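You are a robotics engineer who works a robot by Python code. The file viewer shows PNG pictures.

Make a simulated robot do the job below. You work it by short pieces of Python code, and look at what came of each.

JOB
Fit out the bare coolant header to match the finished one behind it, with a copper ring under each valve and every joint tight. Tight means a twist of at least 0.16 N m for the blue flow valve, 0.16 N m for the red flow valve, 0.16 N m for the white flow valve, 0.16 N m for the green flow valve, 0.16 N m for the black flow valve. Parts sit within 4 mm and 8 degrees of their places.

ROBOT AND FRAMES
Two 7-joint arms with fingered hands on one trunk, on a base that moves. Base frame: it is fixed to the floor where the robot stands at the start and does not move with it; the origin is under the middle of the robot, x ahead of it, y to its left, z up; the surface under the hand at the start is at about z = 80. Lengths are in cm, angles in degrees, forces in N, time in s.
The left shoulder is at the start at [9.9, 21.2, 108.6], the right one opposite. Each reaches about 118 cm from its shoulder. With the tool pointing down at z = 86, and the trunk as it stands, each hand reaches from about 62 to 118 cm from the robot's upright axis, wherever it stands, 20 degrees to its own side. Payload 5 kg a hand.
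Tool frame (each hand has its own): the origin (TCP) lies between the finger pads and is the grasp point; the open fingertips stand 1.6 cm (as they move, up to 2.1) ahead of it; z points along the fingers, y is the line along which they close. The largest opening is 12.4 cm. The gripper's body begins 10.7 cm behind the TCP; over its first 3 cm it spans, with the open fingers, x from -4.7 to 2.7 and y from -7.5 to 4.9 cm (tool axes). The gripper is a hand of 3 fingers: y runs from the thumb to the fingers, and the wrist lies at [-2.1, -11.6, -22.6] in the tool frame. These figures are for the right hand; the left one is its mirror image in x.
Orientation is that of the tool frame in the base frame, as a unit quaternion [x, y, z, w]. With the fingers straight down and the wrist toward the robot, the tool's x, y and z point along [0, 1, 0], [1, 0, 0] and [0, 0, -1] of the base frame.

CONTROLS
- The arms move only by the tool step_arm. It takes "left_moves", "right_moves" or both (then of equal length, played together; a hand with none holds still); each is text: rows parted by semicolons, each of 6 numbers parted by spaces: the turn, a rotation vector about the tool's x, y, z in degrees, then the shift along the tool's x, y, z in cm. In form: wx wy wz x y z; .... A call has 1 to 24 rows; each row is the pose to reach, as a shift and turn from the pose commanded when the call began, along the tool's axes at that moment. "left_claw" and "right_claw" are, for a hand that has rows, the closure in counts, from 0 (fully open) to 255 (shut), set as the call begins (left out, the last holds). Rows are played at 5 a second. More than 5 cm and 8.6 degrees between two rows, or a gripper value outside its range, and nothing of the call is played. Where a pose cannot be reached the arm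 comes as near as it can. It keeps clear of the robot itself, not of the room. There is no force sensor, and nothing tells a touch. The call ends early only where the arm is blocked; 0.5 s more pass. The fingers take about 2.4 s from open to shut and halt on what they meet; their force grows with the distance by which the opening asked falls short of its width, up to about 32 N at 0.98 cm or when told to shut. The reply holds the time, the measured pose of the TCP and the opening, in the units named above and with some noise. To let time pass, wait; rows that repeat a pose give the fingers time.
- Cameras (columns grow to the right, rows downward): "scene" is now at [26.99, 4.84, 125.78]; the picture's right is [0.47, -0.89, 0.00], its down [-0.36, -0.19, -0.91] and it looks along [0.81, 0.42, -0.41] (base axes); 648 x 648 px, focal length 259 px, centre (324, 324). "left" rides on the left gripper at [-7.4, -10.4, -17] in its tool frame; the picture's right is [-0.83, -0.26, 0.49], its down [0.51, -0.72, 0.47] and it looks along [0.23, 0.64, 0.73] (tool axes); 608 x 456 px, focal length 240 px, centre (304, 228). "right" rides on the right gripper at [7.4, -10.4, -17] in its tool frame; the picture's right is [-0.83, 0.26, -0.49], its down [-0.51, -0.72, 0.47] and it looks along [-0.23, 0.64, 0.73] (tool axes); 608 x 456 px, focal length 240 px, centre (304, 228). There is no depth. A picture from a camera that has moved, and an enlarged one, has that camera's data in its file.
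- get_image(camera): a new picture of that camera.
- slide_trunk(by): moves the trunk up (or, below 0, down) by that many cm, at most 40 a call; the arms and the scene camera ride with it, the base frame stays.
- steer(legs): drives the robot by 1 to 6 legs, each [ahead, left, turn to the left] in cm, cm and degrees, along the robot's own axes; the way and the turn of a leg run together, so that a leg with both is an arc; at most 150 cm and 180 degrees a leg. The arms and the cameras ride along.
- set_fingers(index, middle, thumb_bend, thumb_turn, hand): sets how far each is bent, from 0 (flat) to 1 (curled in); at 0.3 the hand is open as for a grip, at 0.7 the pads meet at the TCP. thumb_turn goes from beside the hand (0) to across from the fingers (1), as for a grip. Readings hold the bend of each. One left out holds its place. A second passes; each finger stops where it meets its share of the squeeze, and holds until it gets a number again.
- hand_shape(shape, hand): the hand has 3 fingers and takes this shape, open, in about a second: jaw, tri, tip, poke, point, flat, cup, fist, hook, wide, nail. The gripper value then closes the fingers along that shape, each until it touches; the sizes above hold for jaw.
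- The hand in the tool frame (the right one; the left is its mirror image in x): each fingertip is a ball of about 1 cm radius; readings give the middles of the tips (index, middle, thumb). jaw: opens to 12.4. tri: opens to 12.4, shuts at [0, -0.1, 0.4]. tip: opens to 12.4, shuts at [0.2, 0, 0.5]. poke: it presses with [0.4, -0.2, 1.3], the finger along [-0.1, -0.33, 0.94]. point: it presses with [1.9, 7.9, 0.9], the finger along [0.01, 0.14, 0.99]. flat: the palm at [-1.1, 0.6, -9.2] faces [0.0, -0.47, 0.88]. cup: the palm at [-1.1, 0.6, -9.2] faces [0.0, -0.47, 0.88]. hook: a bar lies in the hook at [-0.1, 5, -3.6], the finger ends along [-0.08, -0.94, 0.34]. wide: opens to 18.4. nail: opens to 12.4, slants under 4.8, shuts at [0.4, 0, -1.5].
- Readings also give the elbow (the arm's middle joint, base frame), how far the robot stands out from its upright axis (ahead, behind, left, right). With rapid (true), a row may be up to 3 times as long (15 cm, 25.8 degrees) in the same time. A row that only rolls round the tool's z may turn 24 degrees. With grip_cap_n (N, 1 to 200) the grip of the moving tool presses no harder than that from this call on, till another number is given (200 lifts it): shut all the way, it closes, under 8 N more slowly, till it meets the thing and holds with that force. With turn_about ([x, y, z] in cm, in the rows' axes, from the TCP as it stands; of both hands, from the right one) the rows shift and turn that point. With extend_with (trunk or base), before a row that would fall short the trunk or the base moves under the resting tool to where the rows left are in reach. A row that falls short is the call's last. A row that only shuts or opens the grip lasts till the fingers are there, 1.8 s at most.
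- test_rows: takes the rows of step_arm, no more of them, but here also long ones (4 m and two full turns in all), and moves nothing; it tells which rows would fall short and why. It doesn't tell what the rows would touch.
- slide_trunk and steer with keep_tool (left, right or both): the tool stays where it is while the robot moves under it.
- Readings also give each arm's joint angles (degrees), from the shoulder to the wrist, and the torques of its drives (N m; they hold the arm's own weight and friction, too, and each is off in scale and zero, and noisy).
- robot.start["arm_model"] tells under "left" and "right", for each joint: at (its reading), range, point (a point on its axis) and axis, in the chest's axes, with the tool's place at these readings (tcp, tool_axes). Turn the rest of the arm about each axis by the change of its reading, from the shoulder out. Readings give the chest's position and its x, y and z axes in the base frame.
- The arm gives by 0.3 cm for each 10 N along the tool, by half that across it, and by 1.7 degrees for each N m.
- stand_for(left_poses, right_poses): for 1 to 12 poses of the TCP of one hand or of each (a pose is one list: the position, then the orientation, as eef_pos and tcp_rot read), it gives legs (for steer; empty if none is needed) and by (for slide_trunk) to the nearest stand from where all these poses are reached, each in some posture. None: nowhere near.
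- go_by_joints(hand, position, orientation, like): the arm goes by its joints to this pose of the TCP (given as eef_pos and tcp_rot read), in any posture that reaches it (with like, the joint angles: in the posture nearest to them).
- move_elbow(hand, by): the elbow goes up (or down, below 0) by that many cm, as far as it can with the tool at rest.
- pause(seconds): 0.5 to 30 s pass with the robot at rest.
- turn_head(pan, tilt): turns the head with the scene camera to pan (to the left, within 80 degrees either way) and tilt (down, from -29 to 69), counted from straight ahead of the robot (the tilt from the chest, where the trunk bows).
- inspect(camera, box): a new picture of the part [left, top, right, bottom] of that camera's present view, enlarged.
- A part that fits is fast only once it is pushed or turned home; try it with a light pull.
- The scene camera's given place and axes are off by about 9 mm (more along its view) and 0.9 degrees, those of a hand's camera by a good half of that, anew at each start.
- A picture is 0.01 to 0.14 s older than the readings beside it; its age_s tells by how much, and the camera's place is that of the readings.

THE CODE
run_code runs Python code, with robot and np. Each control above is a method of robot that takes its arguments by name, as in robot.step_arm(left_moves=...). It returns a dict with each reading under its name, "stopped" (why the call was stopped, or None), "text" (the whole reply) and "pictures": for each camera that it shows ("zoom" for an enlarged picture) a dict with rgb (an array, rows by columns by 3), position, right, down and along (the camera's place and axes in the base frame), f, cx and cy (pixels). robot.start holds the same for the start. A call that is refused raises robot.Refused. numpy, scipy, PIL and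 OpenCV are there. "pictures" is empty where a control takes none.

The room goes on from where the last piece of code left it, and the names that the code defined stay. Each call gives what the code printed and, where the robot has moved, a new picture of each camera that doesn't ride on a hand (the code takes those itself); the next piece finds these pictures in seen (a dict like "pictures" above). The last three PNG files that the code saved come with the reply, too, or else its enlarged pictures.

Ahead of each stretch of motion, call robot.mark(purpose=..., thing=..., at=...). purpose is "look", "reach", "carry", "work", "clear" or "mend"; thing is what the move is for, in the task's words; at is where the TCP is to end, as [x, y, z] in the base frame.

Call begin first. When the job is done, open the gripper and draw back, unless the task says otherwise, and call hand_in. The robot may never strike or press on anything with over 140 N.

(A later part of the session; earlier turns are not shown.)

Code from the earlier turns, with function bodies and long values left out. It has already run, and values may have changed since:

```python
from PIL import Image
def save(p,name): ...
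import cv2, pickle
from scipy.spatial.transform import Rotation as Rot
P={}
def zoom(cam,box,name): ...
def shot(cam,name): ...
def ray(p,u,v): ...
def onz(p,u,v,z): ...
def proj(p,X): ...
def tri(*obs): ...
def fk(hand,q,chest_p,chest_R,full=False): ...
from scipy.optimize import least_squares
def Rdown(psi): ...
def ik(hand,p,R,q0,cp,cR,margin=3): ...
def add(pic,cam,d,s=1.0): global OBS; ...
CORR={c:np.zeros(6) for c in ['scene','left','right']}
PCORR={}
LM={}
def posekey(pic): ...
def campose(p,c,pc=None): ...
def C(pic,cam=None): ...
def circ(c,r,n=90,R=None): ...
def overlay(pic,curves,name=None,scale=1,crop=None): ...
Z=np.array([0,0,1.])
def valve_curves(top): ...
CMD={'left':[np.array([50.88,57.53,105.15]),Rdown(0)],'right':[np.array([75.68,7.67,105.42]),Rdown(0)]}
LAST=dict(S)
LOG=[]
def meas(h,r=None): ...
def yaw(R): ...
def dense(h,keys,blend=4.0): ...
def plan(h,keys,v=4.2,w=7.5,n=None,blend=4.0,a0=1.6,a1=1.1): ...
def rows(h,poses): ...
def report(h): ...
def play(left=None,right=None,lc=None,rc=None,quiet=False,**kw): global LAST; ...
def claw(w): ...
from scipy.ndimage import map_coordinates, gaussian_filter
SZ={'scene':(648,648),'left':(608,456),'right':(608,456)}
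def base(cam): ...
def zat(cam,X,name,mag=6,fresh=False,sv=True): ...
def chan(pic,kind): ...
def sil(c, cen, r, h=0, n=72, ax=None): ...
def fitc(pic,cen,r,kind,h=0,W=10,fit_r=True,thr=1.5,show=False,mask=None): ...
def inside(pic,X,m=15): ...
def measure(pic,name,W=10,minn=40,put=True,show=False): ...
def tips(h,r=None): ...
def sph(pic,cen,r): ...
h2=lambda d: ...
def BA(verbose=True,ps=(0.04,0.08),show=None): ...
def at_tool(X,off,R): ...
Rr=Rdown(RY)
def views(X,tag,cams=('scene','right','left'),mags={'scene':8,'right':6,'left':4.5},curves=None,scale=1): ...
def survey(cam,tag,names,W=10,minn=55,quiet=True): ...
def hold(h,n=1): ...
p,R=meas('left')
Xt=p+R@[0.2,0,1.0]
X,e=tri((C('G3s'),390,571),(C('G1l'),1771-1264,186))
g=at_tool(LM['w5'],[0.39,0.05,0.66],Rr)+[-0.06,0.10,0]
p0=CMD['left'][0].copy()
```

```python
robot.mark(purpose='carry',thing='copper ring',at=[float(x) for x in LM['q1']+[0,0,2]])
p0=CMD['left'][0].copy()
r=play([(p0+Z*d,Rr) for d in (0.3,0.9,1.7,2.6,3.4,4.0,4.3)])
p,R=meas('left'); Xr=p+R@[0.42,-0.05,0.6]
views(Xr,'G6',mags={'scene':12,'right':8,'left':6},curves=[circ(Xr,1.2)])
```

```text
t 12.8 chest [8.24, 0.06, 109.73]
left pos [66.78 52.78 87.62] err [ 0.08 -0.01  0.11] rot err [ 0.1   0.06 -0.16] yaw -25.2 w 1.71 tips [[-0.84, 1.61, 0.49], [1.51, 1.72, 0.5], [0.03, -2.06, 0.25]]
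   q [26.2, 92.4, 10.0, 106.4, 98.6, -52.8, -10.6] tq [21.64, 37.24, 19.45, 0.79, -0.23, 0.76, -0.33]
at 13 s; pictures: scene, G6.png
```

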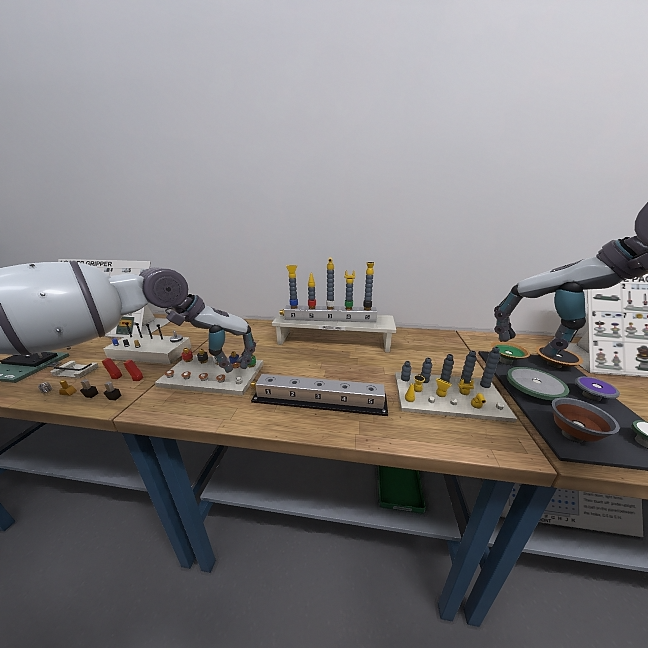

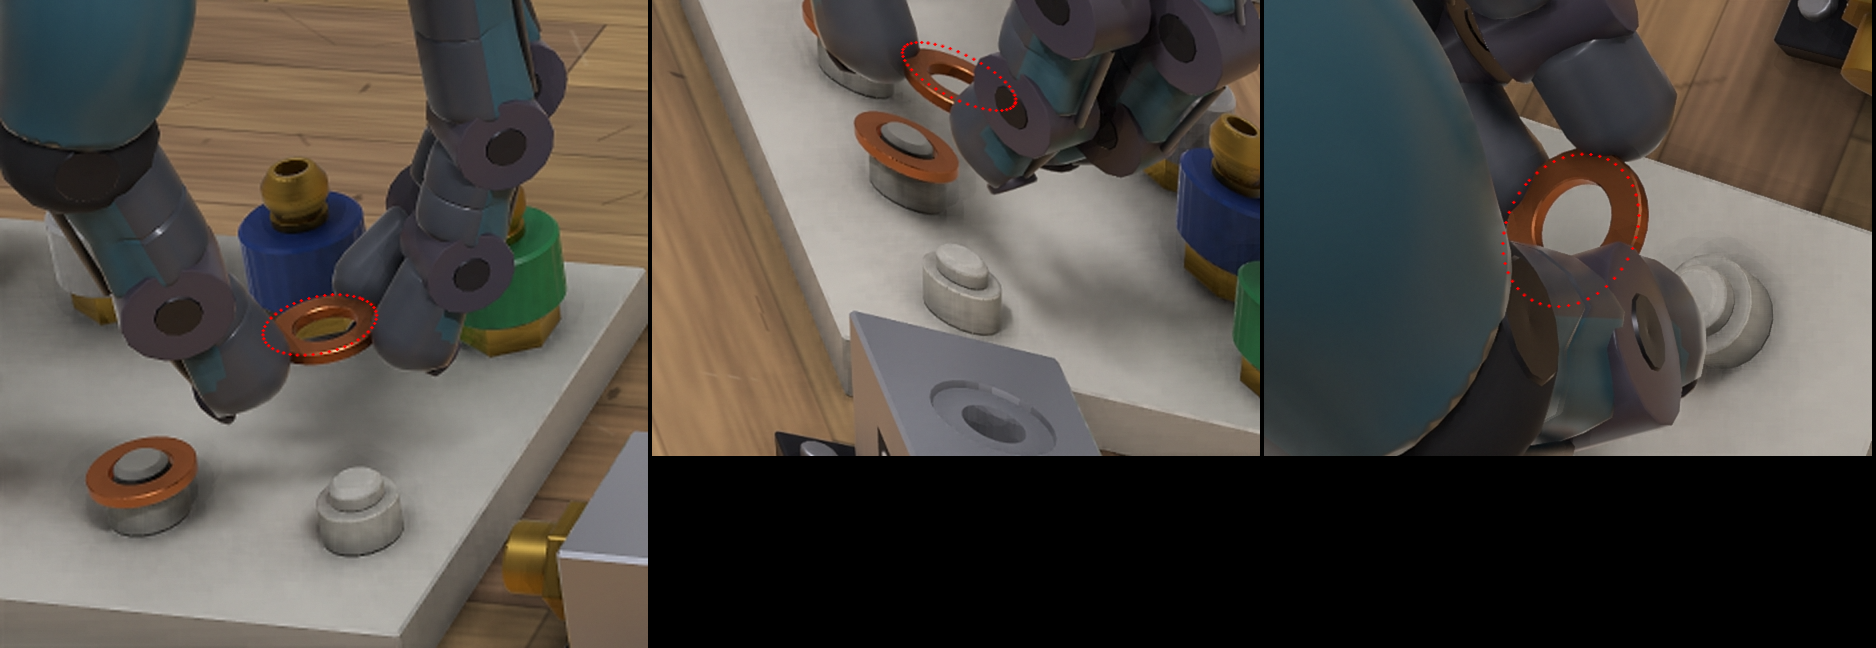

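```python
def findring(X,tag,cams=('scene','right','left'),W=12,show=False):
    obs=[]
    for cam in cams:
        nm=zat(cam,X,tag+cam[0],mag=6,fresh=True,sv=False)
        o=fitc(nm,X,1.2,'copper',0.2,W=W,fit_r=False,show=show)
        if o and o['n']>=18: obs.append((C(nm),)+tuple(o['uv'])); print('  ',cam,o['shift'],o['n'],round(o['rms'],2))
    return tri(*obs)
Xr,e=findring(Xr,'F1'); p,R=meas('left'); off=R.T@(Xr-p); print(Xr,e,off)
g=at_tool(LM['q1'],[off[0],off[1],0],Rr); g[2]=86.9
r=play(plan('left',[((g+CMD['left'][0])/2+Z*1.0,Rr,5),(g,Rr)],v=3.0,a0=1.0,a1=0.7))
p,R=meas('left'); Xr,e=findring(p+R@off,'F2'); print(Xr,e,R.T@(Xr-p),'to port',LM['q1']-Xr)
views(Xr,'G7',mags={'scene':12,'right':8,'left':6},curves=[circ(Xr,1.2)])
```

```text
scene [2.24 2.51] 45 0.38
   right [0.9  8.52] 32 0.23
   left [ 5.91 -3.23] 28 0.16
[66.96 53.11 86.85] [0.03, 0.04, 0.02] [0.37 0.03 0.77]
t 14.6 chest [8.23, 0.08, 109.73]
left pos [68.38 42.86 87.  ] err [0.01 0.01 0.1 ] rot err [ 0.25  0.03 -0.16] yaw -25.2 w 1.71 tips [[-0.84, 1.61, 0.49], [1.51, 1.72, 0.5], [0.03, -2.06, 0.25]]
   q [11.6, 108.1, 14.4, 113.3, 98.5, -36.7, 4.1] tq [25.4, 27.67, 17.03, -0.57, -0.46, 0.7, -0.28]
   scene [ 1.59 -2.11] 44 0.24
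   right [3.42 2.19] 33 0.3
   left [ 2.81 -9.86] 28 0.2
[68.63 43.09 86.29] [0.06, 0.04, 0.05] [0.31 0.13 0.71] to port [-0.08  0.09 -1.83]
at 15 s; pictures: scene, G7.png
```

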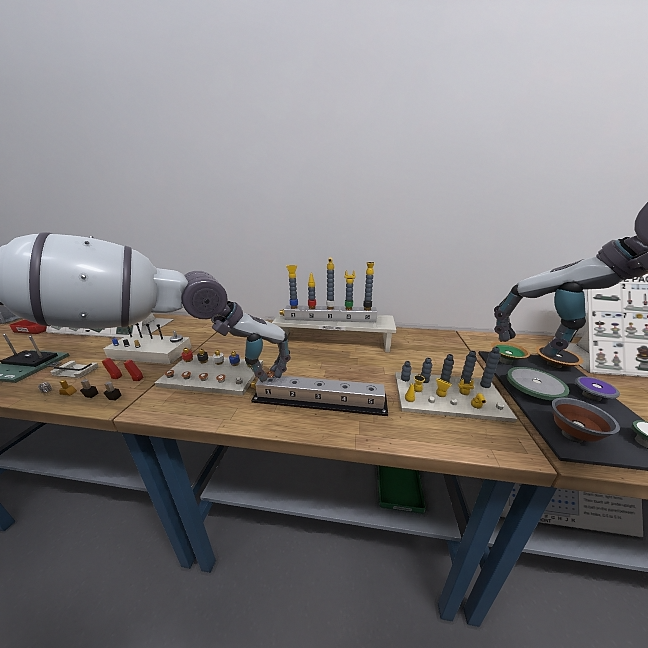

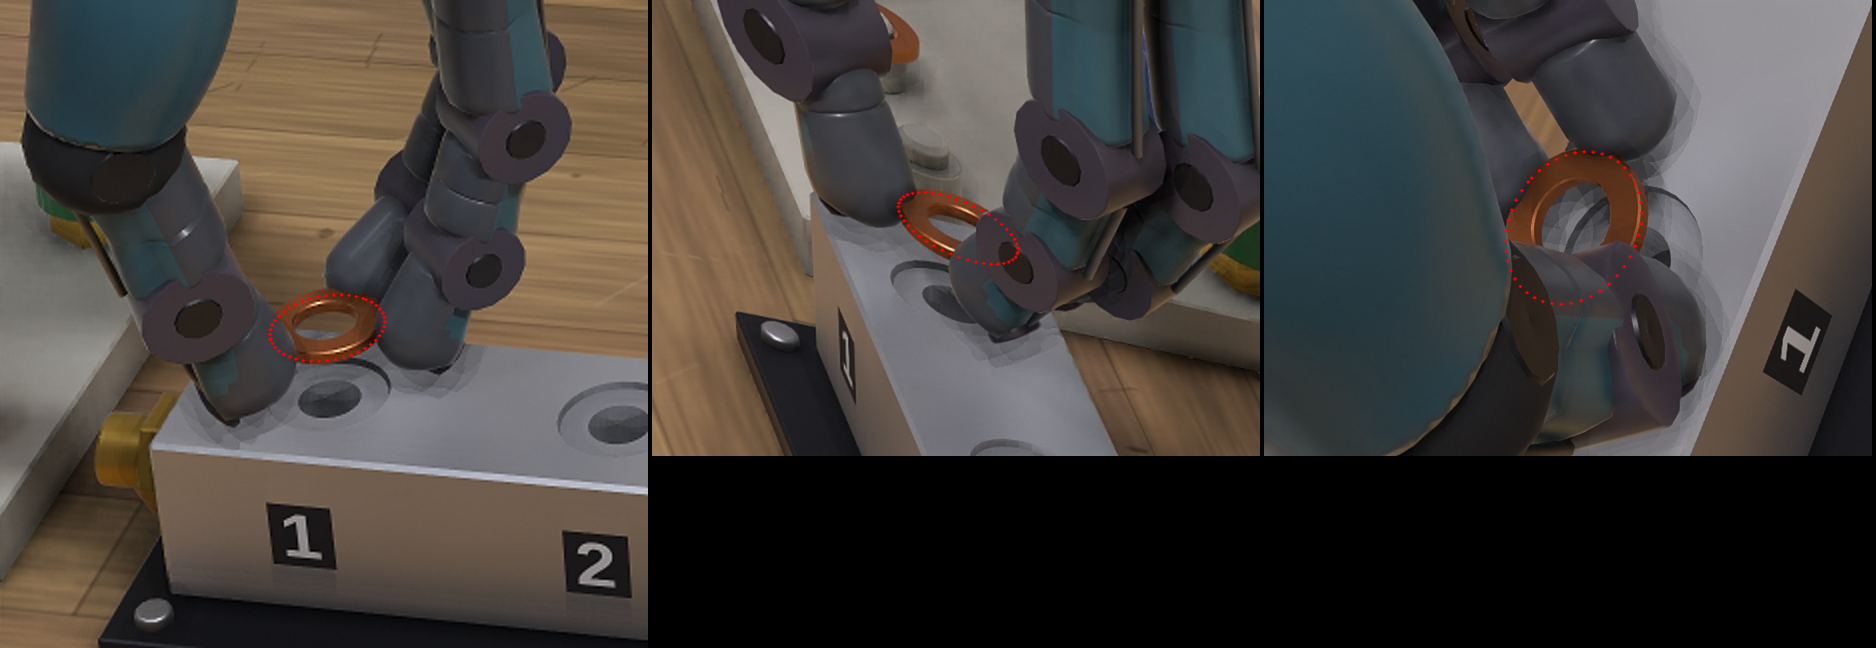

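```python
def ringfit(pics,X,ax=(0,0,1.),ri=0.63,ro=1.195,h=0.2,show=None,Ws=(9,5,3,2)):
    x=np.r_[X,ax[0],ax[1]]; fs={p:chan(p,'copper') for p in pics}; cs={p:C(p) for p in pics}
    a=np.linspace(0,2*np.pi,72,endpoint=False); d0=np.c_[np.cos(a),np.sin(a),0*a]
    def model(x,c,fac=None):
        n=np.array([x[3],x[4],1.]); n/=np.linalg.norm(n); e1=np.cross([0,1,0],n); e1/=np.linalg.norm(e1); e2=np.cross(n,e1)
        d=d0[:,:1]*e1+d0[:,1:2]*e2
        if fac is None: fac=np.einsum('ij,ij->i',c['position']-x[:3]-d,d)>0
        sg=np.where(fac,-1,1)[:,None]
        Xs=np.r_[x[:3]+ro*d+sg*h/2*n, x[:3]+ri*d-sg*h/2*n]; out=np.r_[d,-d]; tg=np.cross(n,np.r_[d,d])
        return Xs,out,tg,fac
    for w in Ws:
        data=[]
        for p in pics:
            c=cs[p]; Xs,out,tg,fac=model(x,c); uv=proj(c,Xs); t=proj(c,Xs+0.01*tg)-uv; nn=np.c_[t[:,1],-t[:,0]]; nn/=np.linalg.norm(nn,axis=1)[:,None]
            nn*=np.sign(np.einsum('ij,ij->i',nn,proj(c,Xs+0.01*out)-uv))[:,None]
            val=lambda pt: map_coordinates(fs[p],(pt-0.5).T[::-1],order=1,mode='nearest')
            ts=np.arange(-w,w+.01,.25); G=np.array([(val(uv+nn*(t-1))-val(uv+nn*(t+1)))/2 for t in ts]); k=G.argmax(0); g=G.max(0)
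            Gw=np.clip(G-0.6*g,0,None); tt=(Gw*ts[:,None]).sum(0)/(Gw.sum(0)+1e-9); e=uv+nn*tt[:,None]
            ok=(g>8)&(k>0)&(k<len(ts)-1)&(val(e+nn*4)<30)&(val(e-nn*4)>60)
            data.append((c,fac,ok,nn,e,p))
        def f(y): return np.concatenate([np.einsum('ij,ij->i',proj(c,model(y,c,fac)[0])-e,nn)[ok] for c,fac,ok,nn,e,p in data]+[y[3:]/0.3])
        s=least_squares(f,x,loss='cauchy',f_scale=max(0.5,w/4)); x=s.x
    print('  ring',x[:3],'tilt',np.degrees(x[3:]),'n',[int(d[2].sum()) for d in data],'med',round(float(np.median(abs(s.fun))),2))
    if show:
        ims=[]
        for c,fac,ok,nn,e,p in data:
            im=P[p]['rgb'].copy(); u,v=proj(c,x[:3]).astype(int)
            im=cv2.resize(im,None,fx=3,fy=3,interpolation=cv2.INTER_CUBIC)
            for q,o in zip(proj(c,model(x,c)[0])*3,ok): cv2.circle(im,(int(q[0]*16-8),int(q[1]*16-8)),24,(0,255,0) if o else (0,0,255),-1,cv2.LINE_AA,4)
            im=np.pad(im,((270,270),(270,270),(0,0))); ims.append(im[v*3:v*3+540,u*3:u*3+540])
        Image.fromarray(np.hstack(ims)).save(show+'.png')
    return x
x=ringfit(['F2s','F2r','F2l'],Xr,show='RF')
p,R=meas('left'); print(R.T@(x[:3]-p),'to port',LM['q1']-x[:3])
x1=ringfit(['F1s','F1r','F1l'],np.array([66.96,53.11,86.85]))
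p1,R1=meas('left',LOG[-2][1]); print(R1.T@(x1[:3]-p1))
```

```text
ring [68.65 43.01 86.29] tilt [ 1.39 -0.93] n [39, 70, 53] med 0.39
[0.25 0.19 0.71] to port [-0.1   0.17 -1.83]
  ring [67.03 53.1  86.83] tilt [-1.72 -2.52] n [47, 58, 47] med 0.56
[0.39 0.09 0.79]
at 15 s; pictures: RF.png
```

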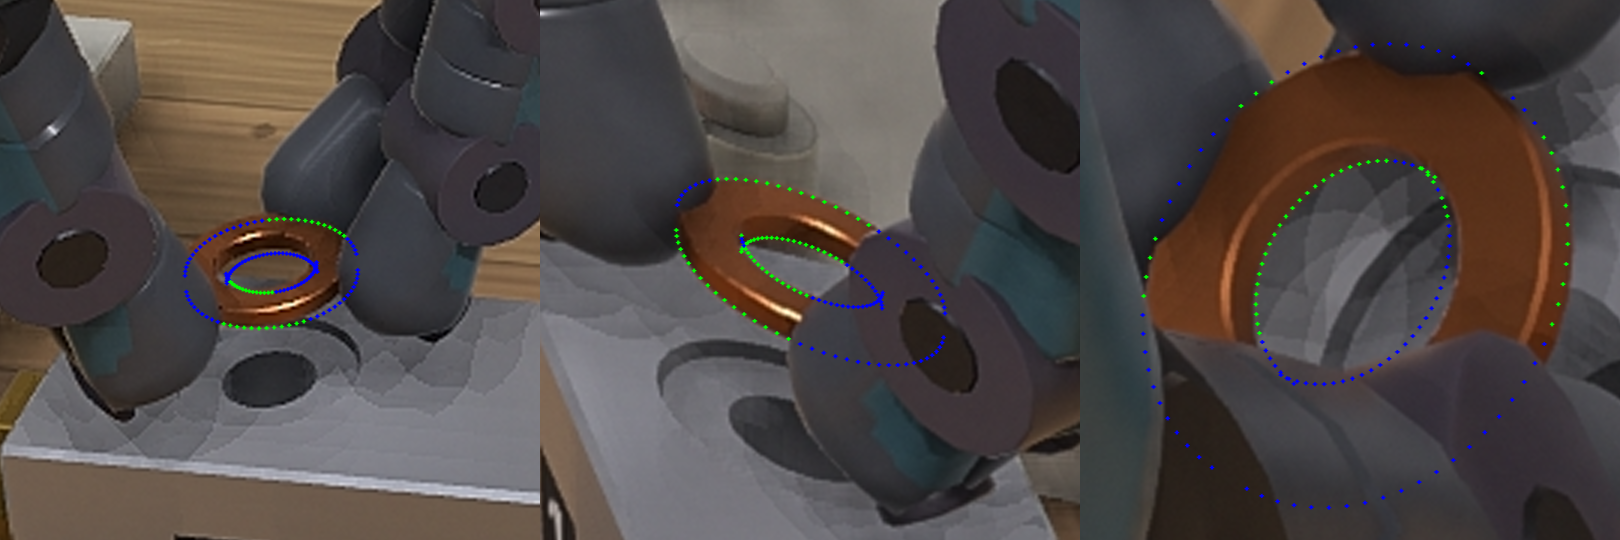

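```python
survey('left','L3',['q2','q3','q4','q5','h3','w4','w3'])
survey('right','R3',['q2','q3','q4','q5','h3'])
survey('scene','S3',['q1','q2','q3','q4','q5'])
BA(show=['q1','q5'])
for cam in SZ: print(cam,PCORR[posekey('_'+cam)])
for ri in (0.63,0.66,0.69):
  for h in (0.2,0.25):
    print(ri,h); x=ringfit(['F2s','F2r','F2l'],Xr,ri=ri,h=h,ax=(0.05,-0.1,1))
```

```text
left [('q2', (5.1, -1.7)), ('q3', (4.3, -0.0)), ('q4', (3.5, 1.5)), ('q5', (2.7, 2.9)), ('h3', (2.7, 5.0)), ('w4', (7.8, -6.9))]
right [('q2', (-0.2, 2.3)), ('q3', (-0.2, 2.2)), ('q4', (-0.2, 1.9)), ('q5', (-0.2, 1.4)), ('h3', (-0.5, 1.8))]
scene [('q1', (0.0, -0.0)), ('q2', (0.1, -0.0)), ('q3', (0.1, 0.0)), ('q4', (0.2, 0.0)), ('q5', (0.3, 0.1))]
cost 31.1 n 230
scene [-0.22  0.7   0.03  0.02 -0.44  0.2 ] [0.14 0.17 0.09 0.15 0.12 0.07]
left [-0.02  0.21 -0.74 -0.32 -0.05 -0.34] [0.08 0.08 0.08 0.09 0.11 0.09]
right [ 0.15 -0.06 -0.4   0.24  0.02 -0.02] [0.09 0.07 0.09 0.1  0.12 0.09]
q1 [68.53 43.18 84.46] [0.06 0.06 0.07] 
q5 [77.1  19.05 84.46] [0.05 0.05 0.07] 
outliers []
scene [ 0.  0. -0. -0. -0.  0.]
left [-0.03  0.08  0.06 -0.03 -0.06 -0.02]
right [-0.   -0.    0.01  0.03 -0.01  0.01]
0.63 0.2
  ring [68.63 43.13 86.32] tilt [-0.77 -0.87] n [51, 70, 50] med 0.29
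0.63 0.25
  ring [68.61 43.14 86.32] tilt [0.36 0.34] n [54, 68, 27] med 0.39
0.66 0.2
  ring [68.63 43.13 86.32] tilt [-0.62 -0.47] n [55, 69, 71] med 0.29
0.66 0.25
  ring [68.63 43.13 86.33] tilt [-0.55  0.21] n [51, 67, 64] med 0.45
0.69 0.2
  ring [68.64 43.14 86.28] tilt [1.27 0.45] n [53, 66, 72] med 0.38
0.69 0.25
  ring [68.63 43.14 86.3 ] tilt [0.25 0.29] n [53, 66, 71] med 0.21
at 15 s; pictures: 178_zoom.png, 179_zoom.png, 180_zoom.png
```

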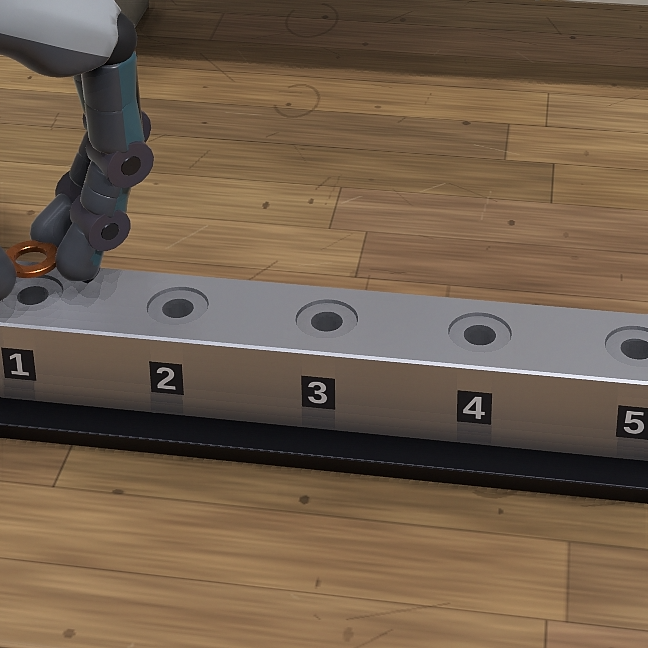

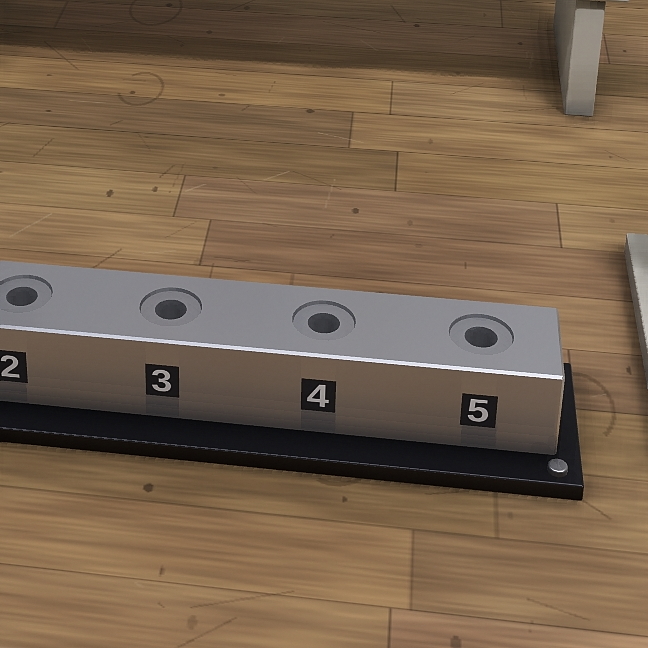

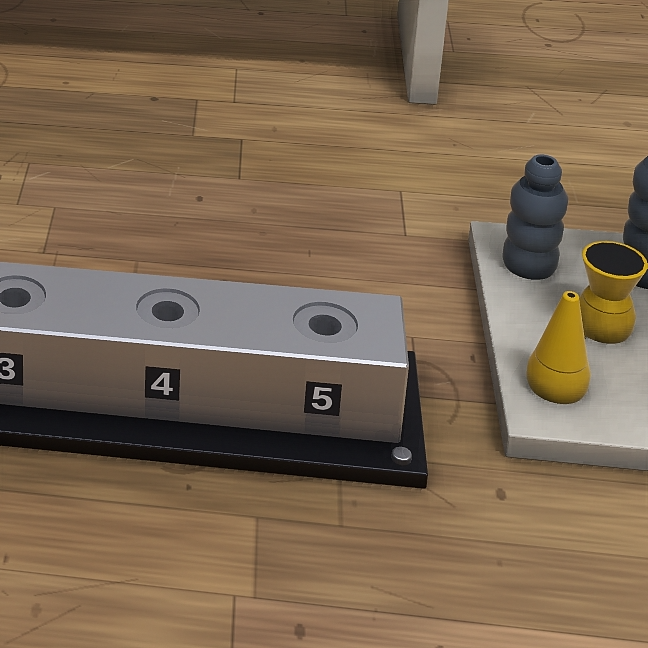

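```python
KIND={}
def spec(n):
    if n in KIND: return KIND[n]
    if len(n)==2 and n[0]=='q': return (0.655,'dark',0)
    if len(n)==2 and n[0] in 'wc': return (1.195,'copper',0.22)
    return (0.375,'dark',0)
NPIC=[0]
def fixpose(cam,names,ps=(0.06,0.1),keep=True,maxn=5,quiet=False):
    b=base(cam); key=posekey(b); got=[]
    for nme in names:
        if len(got)>=maxn: break
        if not inside(b,LM[nme],10): continue
        NPIC[0]+=1; pic=zat(cam,LM[nme],'z%d'%NPIC[0],sv=False); r,kind,h=spec(nme)
        o=fitc(pic,LM[nme],r,kind,h,W=12); P[pic]=dict(P[pic]); P[pic]['rgb']=None
        if o and o['n']>=52 and abs(o['r']-r)<0.035: got.append((pic,nme,o['uv']))
    if not got: print('  no fix for',cam); return
    def f(pc):
        res=[pc/([ps[0]]*3+[ps[1]]*3)]
        for pic,nme,uv in got:
            p=P[pic]; o,R=campose(p,CORR[cam],pc); Y=(LM[nme]-o)@R; res.append((Y[:2]/Y[2]*p['f']+[p['cx'],p['cy']]-uv)/0.6)
        return np.concatenate(res)
    s=least_squares(f,np.zeros(6),loss='soft_l1',f_scale=2); PCORR[key]=s.x
    if keep and cam=='left':
        for pic,nme,uv in got:
            if nme[0]=='q': add(pic,cam,{nme:tuple(uv)},0.5)
    if not quiet: print('  fix',cam,s.x,[g[1] for g in got],'max res %.1f'%(0.6*abs(s.fun[6:]).max()))
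def truepose(h):
    # the tool's pose after the camera fix
    p,R=meas(h); pc=PCORR.get(posekey('_'+h),np.zeros(6)); o=np.array(P['_'+h]['position']); D=Rot.from_rotvec(np.radians(pc[3:])).as_matrix()
    return o+pc[:3]+D@(p-o),D@R
def ringnow(X,free,show='RF',cams=('scene','right','left')):
    for cam in cams: fixpose(cam,free,maxn=3 if cam!='left' else 4)
    pics=[zat(cam,X,'F'+cam[0],sv=False) for cam in cams]
    return ringfit(pics,X,ri=0.69,h=0.24,show=show,Ws=(12,8,5,3,2))
pt,Rt=truepose('left'); offr=Rt.T@(np.array([68.63,43.14,86.3])-pt); print(offr)
g=CMD['left'][0]+[-0.10,0.04,-0.56]
r=play([(CMD['left'][0]+(g-CMD['left'][0])*f,Rr) for f in (0.6,1.0)])
p,R=meas('left'); x=ringnow(p+R@offr,['q2','q3','q4','q5']); print('to port',LM['q1']-x[:3])
```

```text
[0.3  0.14 0.77]
t 15.4 chest [8.23, 0.06, 109.73]
left pos [68.28 42.97 86.34] err [ 0.01  0.08 -0.  ] rot err [ 0.1   0.06 -0.16] yaw -25.2 w 1.71 tips [[-0.84, 1.61, 0.49], [1.51, 1.72, 0.5], [0.03, -2.06, 0.25]]
   q [11.4, 107.8, 14.1, 113.4, 97.9, -36.2, 4.3] tq [25.74, 29.28, 16.26, -0.47, -0.31, 0.71, -0.31]
  fix scene [ 0.    0.   -0.    0.    0.    0.01] ['q2', 'q3', 'q4'] max res 0.1
  fix right [-0.    0.    0.01  0.03  0.   -0.01] ['q2', 'q3', 'q4'] max res 0.1
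  fix left [-0.   -0.02 -0.03 -0.01  0.02  0.04] ['q2', 'q3', 'q4', 'q5'] max res 0.1
  ring [68.49 43.2  85.73] tilt [0.14 0.38] n [103, 66, 75] med 0.2
to port [ 0.04 -0.02 -1.27]
at 15 s; pictures: scene, RF.png
```

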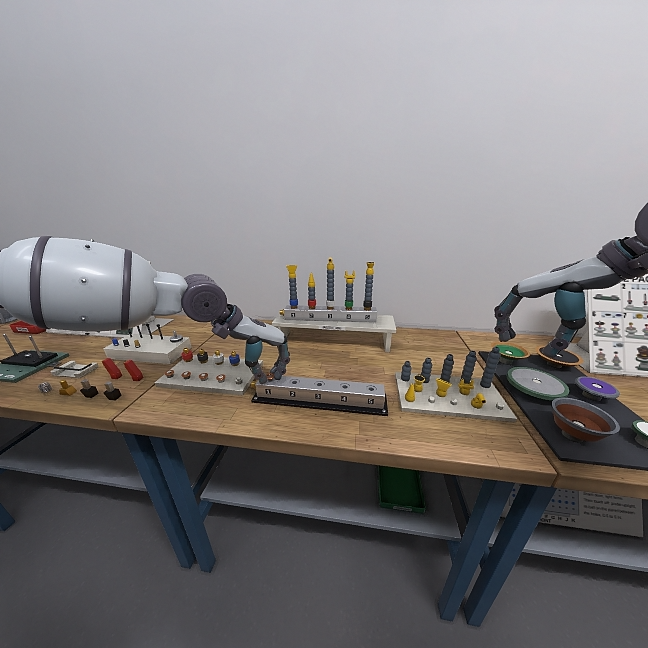

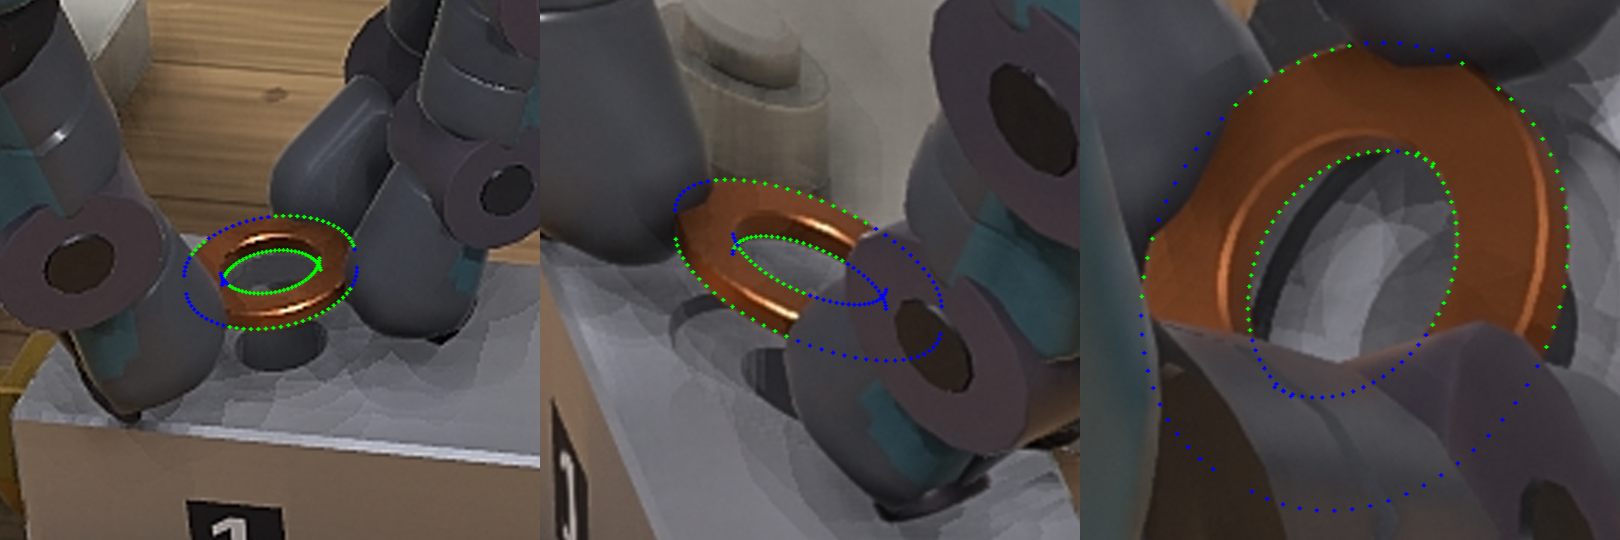

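```python
robot.mark(purpose='clear',thing='copper ring',at=[float(x) for x in CMD['left'][0]])
r=play(hold('left'),lc=claw(3.2))
x=ringnow(LM['q1']+Z*0.12,['q2','q3','q4','q5']); print('to port',LM['q1']-x[:3])
```

```text
t 17.1 chest [8.23, 0.06, 109.73]
left pos [68.25 42.87 86.42] err [-0.02 -0.02  0.08] rot err [ 0.1   0.06 -0.16] yaw -25.2 w 3.28 tips [[-0.78, 2.85, 0.45], [1.49, 2.56, 0.51], [0.04, -2.79, 0.38]]
   q [11.5, 107.7, 14.1, 113.5, 97.9, -36.2, 4.2] tq [24.99, 29.48, 16.92, -1.26, -0.31, 0.44, -0.38]
  fix scene [ 0.  0. -0.  0. -0.  0.] ['q2', 'q3', 'q4'] max res 0.1
  fix right [ 0.    0.    0.01  0.02  0.   -0.01] ['q2', 'q3', 'q4'] max res 0.1
  fix left [-0.   -0.02 -0.03 -0.    0.03  0.03] ['q2', 'q3', 'q4', 'q5'] max res 0.1
  ring [68.51 43.15 84.62] tilt [0.65 0.89] n [143, 105, 125] med 0.26
to port [ 0.02  0.03 -0.16]
at 17 s; pictures: scene, RF.png
```

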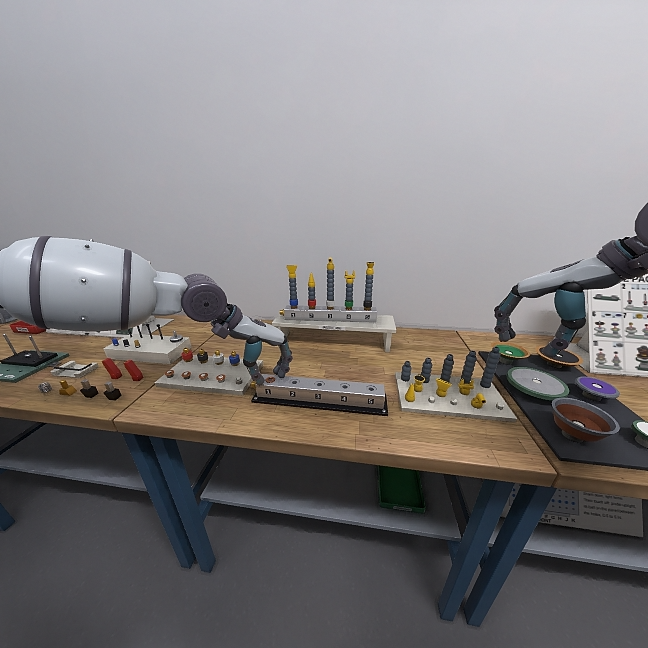

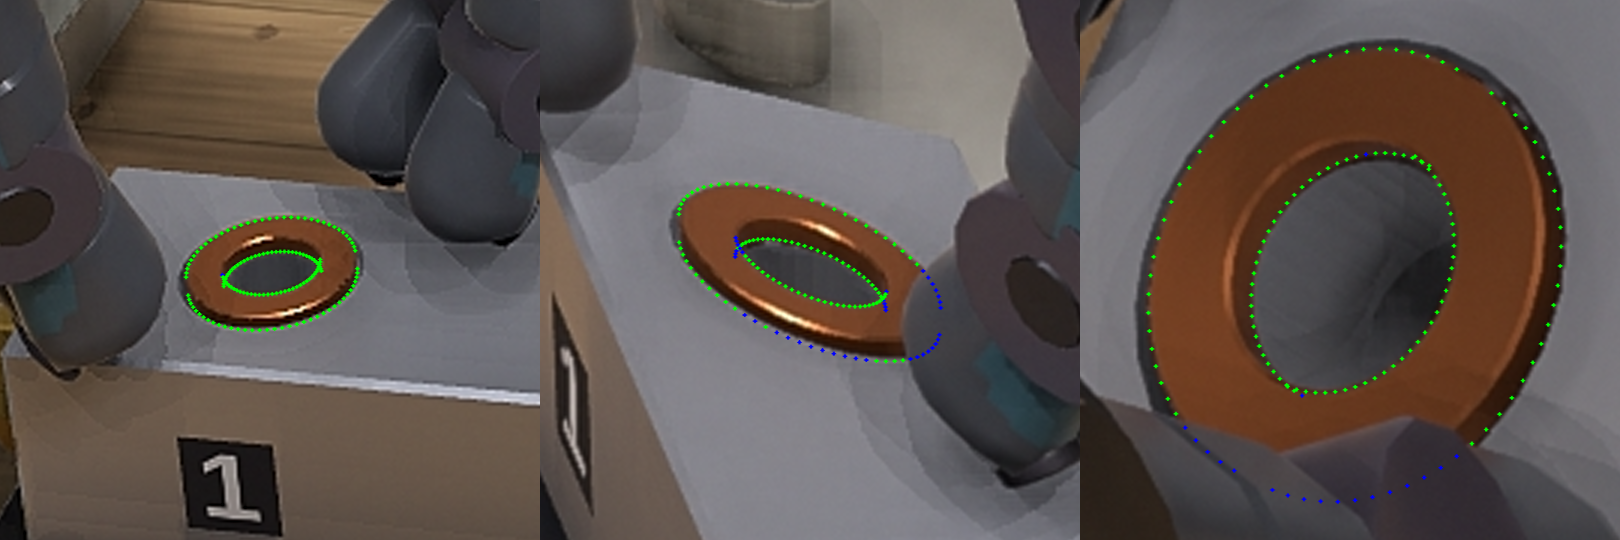

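```python
def ring_fetch(w,q,free):
    g=at_tool(LM[w],[0.39,0.05,0.66],Rr)+[-0.02,0.04,0]
    robot.mark(purpose='reach',thing='copper ring',at=[float(x) for x in g])
    c=CMD['left'][0]
    play(plan('left',[(np.r_[c[:2],89.3],Rr,2.2),(np.r_[g[:2],89.3],Rr,4.0),(g,Rr)],v=4.0,a0=1.3,a1=0.7),lc=claw(3.2))
    p,R=meas('left'); o=R.T@(LM[w]-p); print('ring in tool',o)
    if abs(o[0]-0.39)>0.25 or abs(o[1]-0.05)>0.3 or abs(o[2]-0.64)>0.15: print('CHECK'); return False
    play(hold('left'),lc=255,grip_cap_n=5)
    if not 1.45<LAST['left_grip_width']<1.95: print('CHECK width'); return False
    g=at_tool(LM[q],[0.33,0.08,0],Rr); g[2]=86.9
    robot.mark(purpose='carry',thing='copper ring',at=[float(x) for x in g-Z*0.55])
    c=CMD['left'][0]
    play(plan('left',[(np.r_[c[:2],88.8],Rr,3.5),(np.r_[g[:2],88.8],Rr,1.8),(g,Rr)],v=3.6,a0=0.8,a1=0.7))
    p,R=meas('left'); x=ringnow(p+R@[0.33,0.08,0.75],free); print('to port',LM[q]-x[:3]); return x
x=ring_fetch('w4','q2',['q3','q4','q5','h3','green'])
```

```text
t 19.6 chest [8.27, 0.09, 110.17]
left pos [64.99 57.55 83.33] err [ 0.02 -0.1   0.11] rot err [ 0.1   0.06 -0.16] yaw -25.2 w 3.15 tips [[-0.94, 2.52, 0.51], [1.49, 2.56, 0.51], [0.04, -2.79, 0.38]]
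   q [27.7, 77.0, 15.9, 103.0, 89.5, -64.5, -17.4] tq [19.18, 38.04, 18.4, 5.9, -0.13, 0.59, -0.45]
ring in tool [0.44 0.03 0.77]
t 21.1 chest [8.27, 0.07, 110.17]
left pos [64.99 57.51 83.34] err [ 0.02 -0.14  0.12] rot err [ 0.1   0.06 -0.16] yaw -25.2 w 1.44 tips [[-0.97, 1.43, 0.49], [1.47, 1.77, 0.53], [0.03, -2.0, 0.32]]
   q [27.7, 77.0, 15.9, 103.0, 89.5, -64.5, -17.4] tq [19.46, 38.57, 17.7, 4.6, -0.41, 0.26, -0.4]
CHECK width
at 21 s; pictures: scene
```

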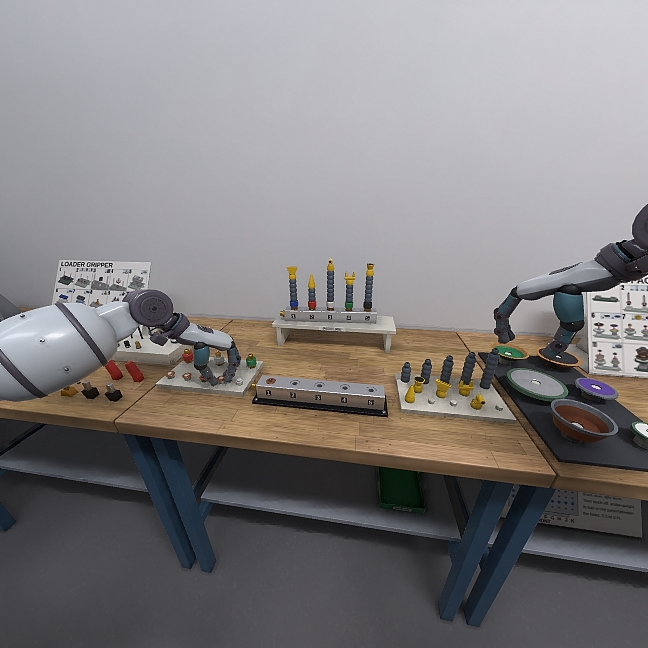

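```python
fixpose('left',['q2','q3','q4','q5','w2']); pt,Rt=truepose('left'); print(pt,Rt.T@(LM['w4']-pt))
print(LAST['text'])
views(LM['w4'],'G8',mags={'scene':14,'right':8,'left':6})
```

```text
fix left [ 0.01 -0.01 -0.12 -0.02  0.05  0.1 ] ['q2', 'q3', 'q4', 'w2'] max res 0.1
[64.98 57.52 83.21] [0.48 0.02 0.65]
t: 21.1
left_eef_pos: [64.99, 57.51, 83.34]
left_tcp_rot: [0.844, 0.536, 0.0, -0.001]
left_grip_width: 1.44
left_shape: jaw
left_bend: [0.67, 0.65, 0.64, 1.0]
left_fingertips: [[-0.97, 1.43, 0.49], [1.47, 1.77, 0.53], [0.03, -2.0, 0.32]]
left_joint angles: [27.7, 77.0, 15.9, 103.0, 89.5, -64.5, -17.4]
left_joint torques: [19.46, 38.57, 17.7, 4.6, -0.41, 0.26, -0.4]
left_elbow: [11.7, 68.16, 98.87]
right_eef_pos: [84.99, -9.06, 101.02]
right_tcp_rot: [0.26, 0.966, 0.001, 0.0]
right_grip_width: 5.42
right_shape: jaw
right_bend: [0.53, 0.52, 0.52, 1.0]
right_fingertips: [[0.78, 3.71, 0.52], [-1.45, 3.72, 0.46], [-0.08, -3.81, 0.35]]
right_joint angles: [110.2, 30.4, -45.4, 85.1, 80.2, -88.0, -13.9]
right_joint torques: [49.88, -0.48, 9.16, 6.09, 0.47, 0.8, -0.14]
right_elbow: [51.53, -43.36, 99.84]
left joints allow a turn about the tool's z of: [160.0, -180.0]
trunk travel left (down, up): [-27.9, 28.4]
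robot x, y, heading: [-0.01, -0.11, 0.0]
stands out: [91.5, 29.7, 77.1, 53.0]
chest position: [8.27, 0.07, 110.17]
chest axes: [[0.8094, 0.0001, -0.5873], [0.0, 1.0, 0.0002], [0.5873, -0.0002, 0.8094]]
head pan, tilt: [27.7, 24.3]
at 21 s; pictures: G8.png
```

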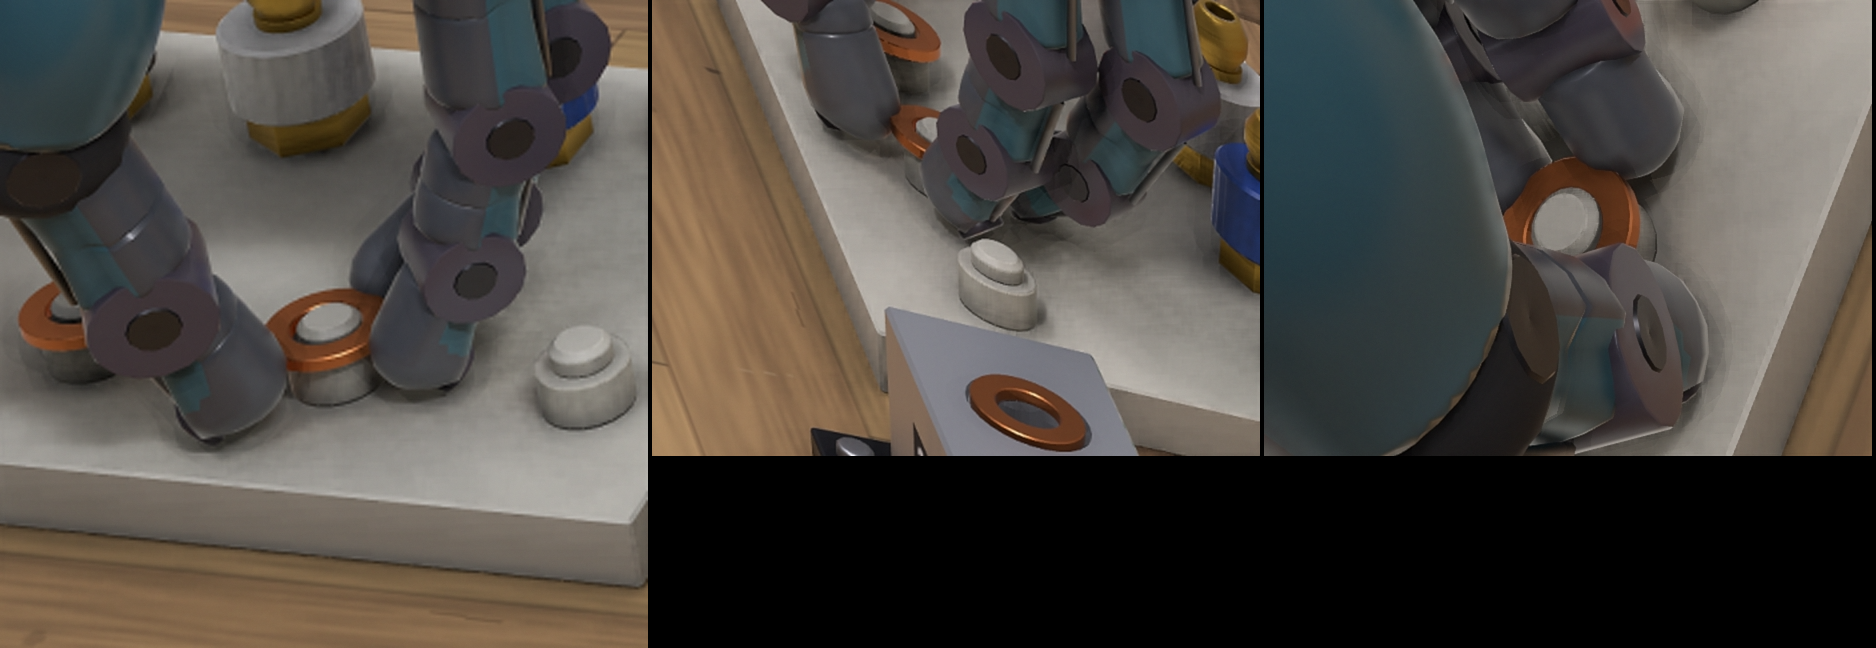

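```python
def ring_carry(q,free,ox=0.36):
    g=at_tool(LM[q],[ox,0.05,0],Rr); g[2]=86.9
    robot.mark(purpose='carry',thing='copper ring',at=[float(x) for x in g-Z*0.55])
    c=CMD['left'][0]
    play(plan('left',[(np.r_[c[:2],88.8],Rr,3.5),(np.r_[g[:2],88.8],Rr,1.8),(g,Rr)],v=3.6,a0=0.7,a1=0.7))
    p,R=meas('left'); x=ringnow(p+R@[ox,0.05,0.75],free); print('to port',LM[q]-x[:3]); return x
x=ring_carry('q2',['q3','q4','q5','h3','green'],0.4)
```

```text
t 24.3 chest [8.29, -0.01, 109.95]
left pos [70.4  36.8  86.93] err [-0.06 -0.    0.03] rot err [ 0.1   0.06 -0.16] yaw -25.2 w 1.22 tips [[-0.8, 0.9, 0.42], [1.64, 1.57, 0.44], [0.0, -1.67, 0.3]]
   q [4.7, 118.2, 17.1, 114.7, 96.2, -28.9, 14.9] tq [28.68, 24.54, 16.91, -1.67, -0.37, 0.79, -0.4]
  fix scene [ 0.    0.   -0.    0.    0.    0.01] ['q3', 'q4', 'q5'] max res 0.1
  fix right [ 0.11 -0.02 -0.01 -0.06 -0.19 -0.11] ['q3', 'q4', 'q5'] max res 0.4
  fix left [-0.01  0.06 -0.11  0.11  0.07  0.07] ['q3', 'q4', 'q5', 'h3'] max res 0.2
  ring [70.71 37.73 86.24] tilt [2.39 1.47] n [14, 30, 18] med 0.25
to port [-0.04 -0.59 -1.78]
at 24 s; pictures: scene, RF.png
```

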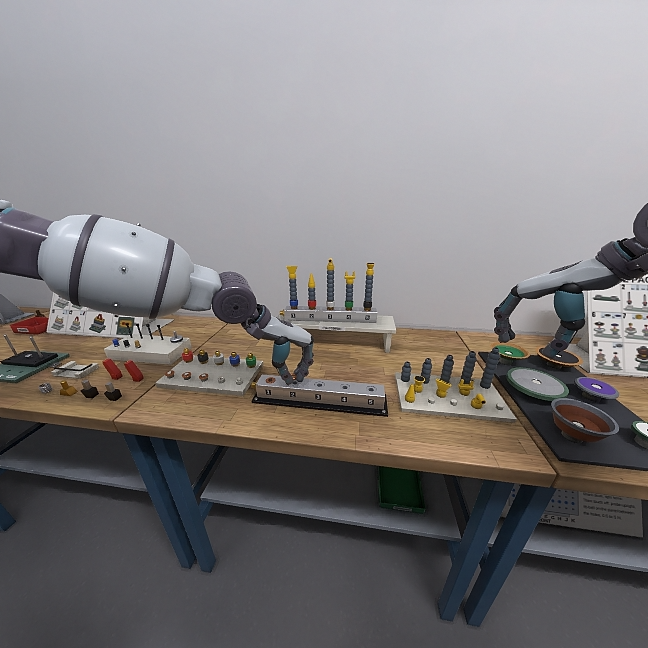

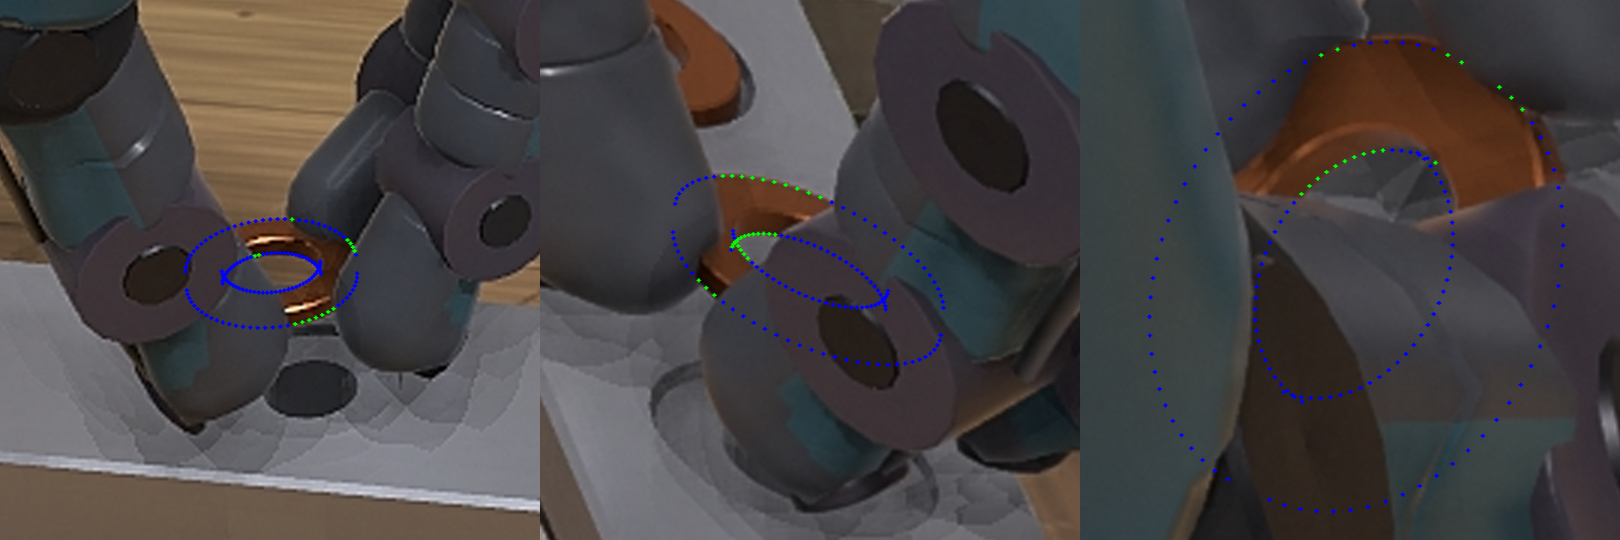

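```python
im0=P['Fl']['rgb'].copy(); b0=(P['Fl']['cx'],P['Fl']['cy'])
p,R=meas('left'); X0=p+R@[0.36,0.05,0.75]
pics=[zat(cam,p+R@[0.4,0.05,0.75],'F'+cam[0],sv=False) for cam in ('scene','right','left')]
print(b0,P['Fl']['cx'],P['Fl']['cy'],np.abs(P['Fl']['rgb'].astype(float)-im0).mean())
for ax in ((0,0,1.),(0.1,0,1),(0,0.1,1),(-0.1,0,1),(0,-0.1,1)):
    x=ringfit(pics,np.array([70.74,37.62,86.2]),ax=ax,ri=0.69,h=0.24,Ws=(8,5,3,2))
x=ringfit(pics,x[:3],ax=(x[3],x[4],1),ri=0.69,h=0.24,Ws=(5,3,2),show='RF')
pt,Rt=truepose('left'); print(Rt.T@(x[:3]-pt),LAST['left_bend'])
```

```text
(325.0, -66.0) 325.0 -66.0 0.804272708910434
  ring [70.71 37.69 86.25] tilt [3.59 0.9 ] n [16, 30, 35] med 0.26
  ring [70.71 37.69 86.25] tilt [3.59 0.9 ] n [16, 30, 35] med 0.26
  ring [70.71 37.69 86.25] tilt [3.59 0.9 ] n [16, 30, 35] med 0.25
  ring [70.71 37.69 86.25] tilt [3.59 0.9 ] n [16, 30, 35] med 0.26
  ring [70.71 37.69 86.25] tilt [3.59 0.9 ] n [16, 30, 35] med 0.26
  ring [70.71 37.69 86.25] tilt [3.59 0.9 ] n [16, 30, 35] med 0.26
[ 0.85 -0.02  0.56] [0.7, 0.66, 0.65, 1.0]
at 24 s; pictures: RF.png
```

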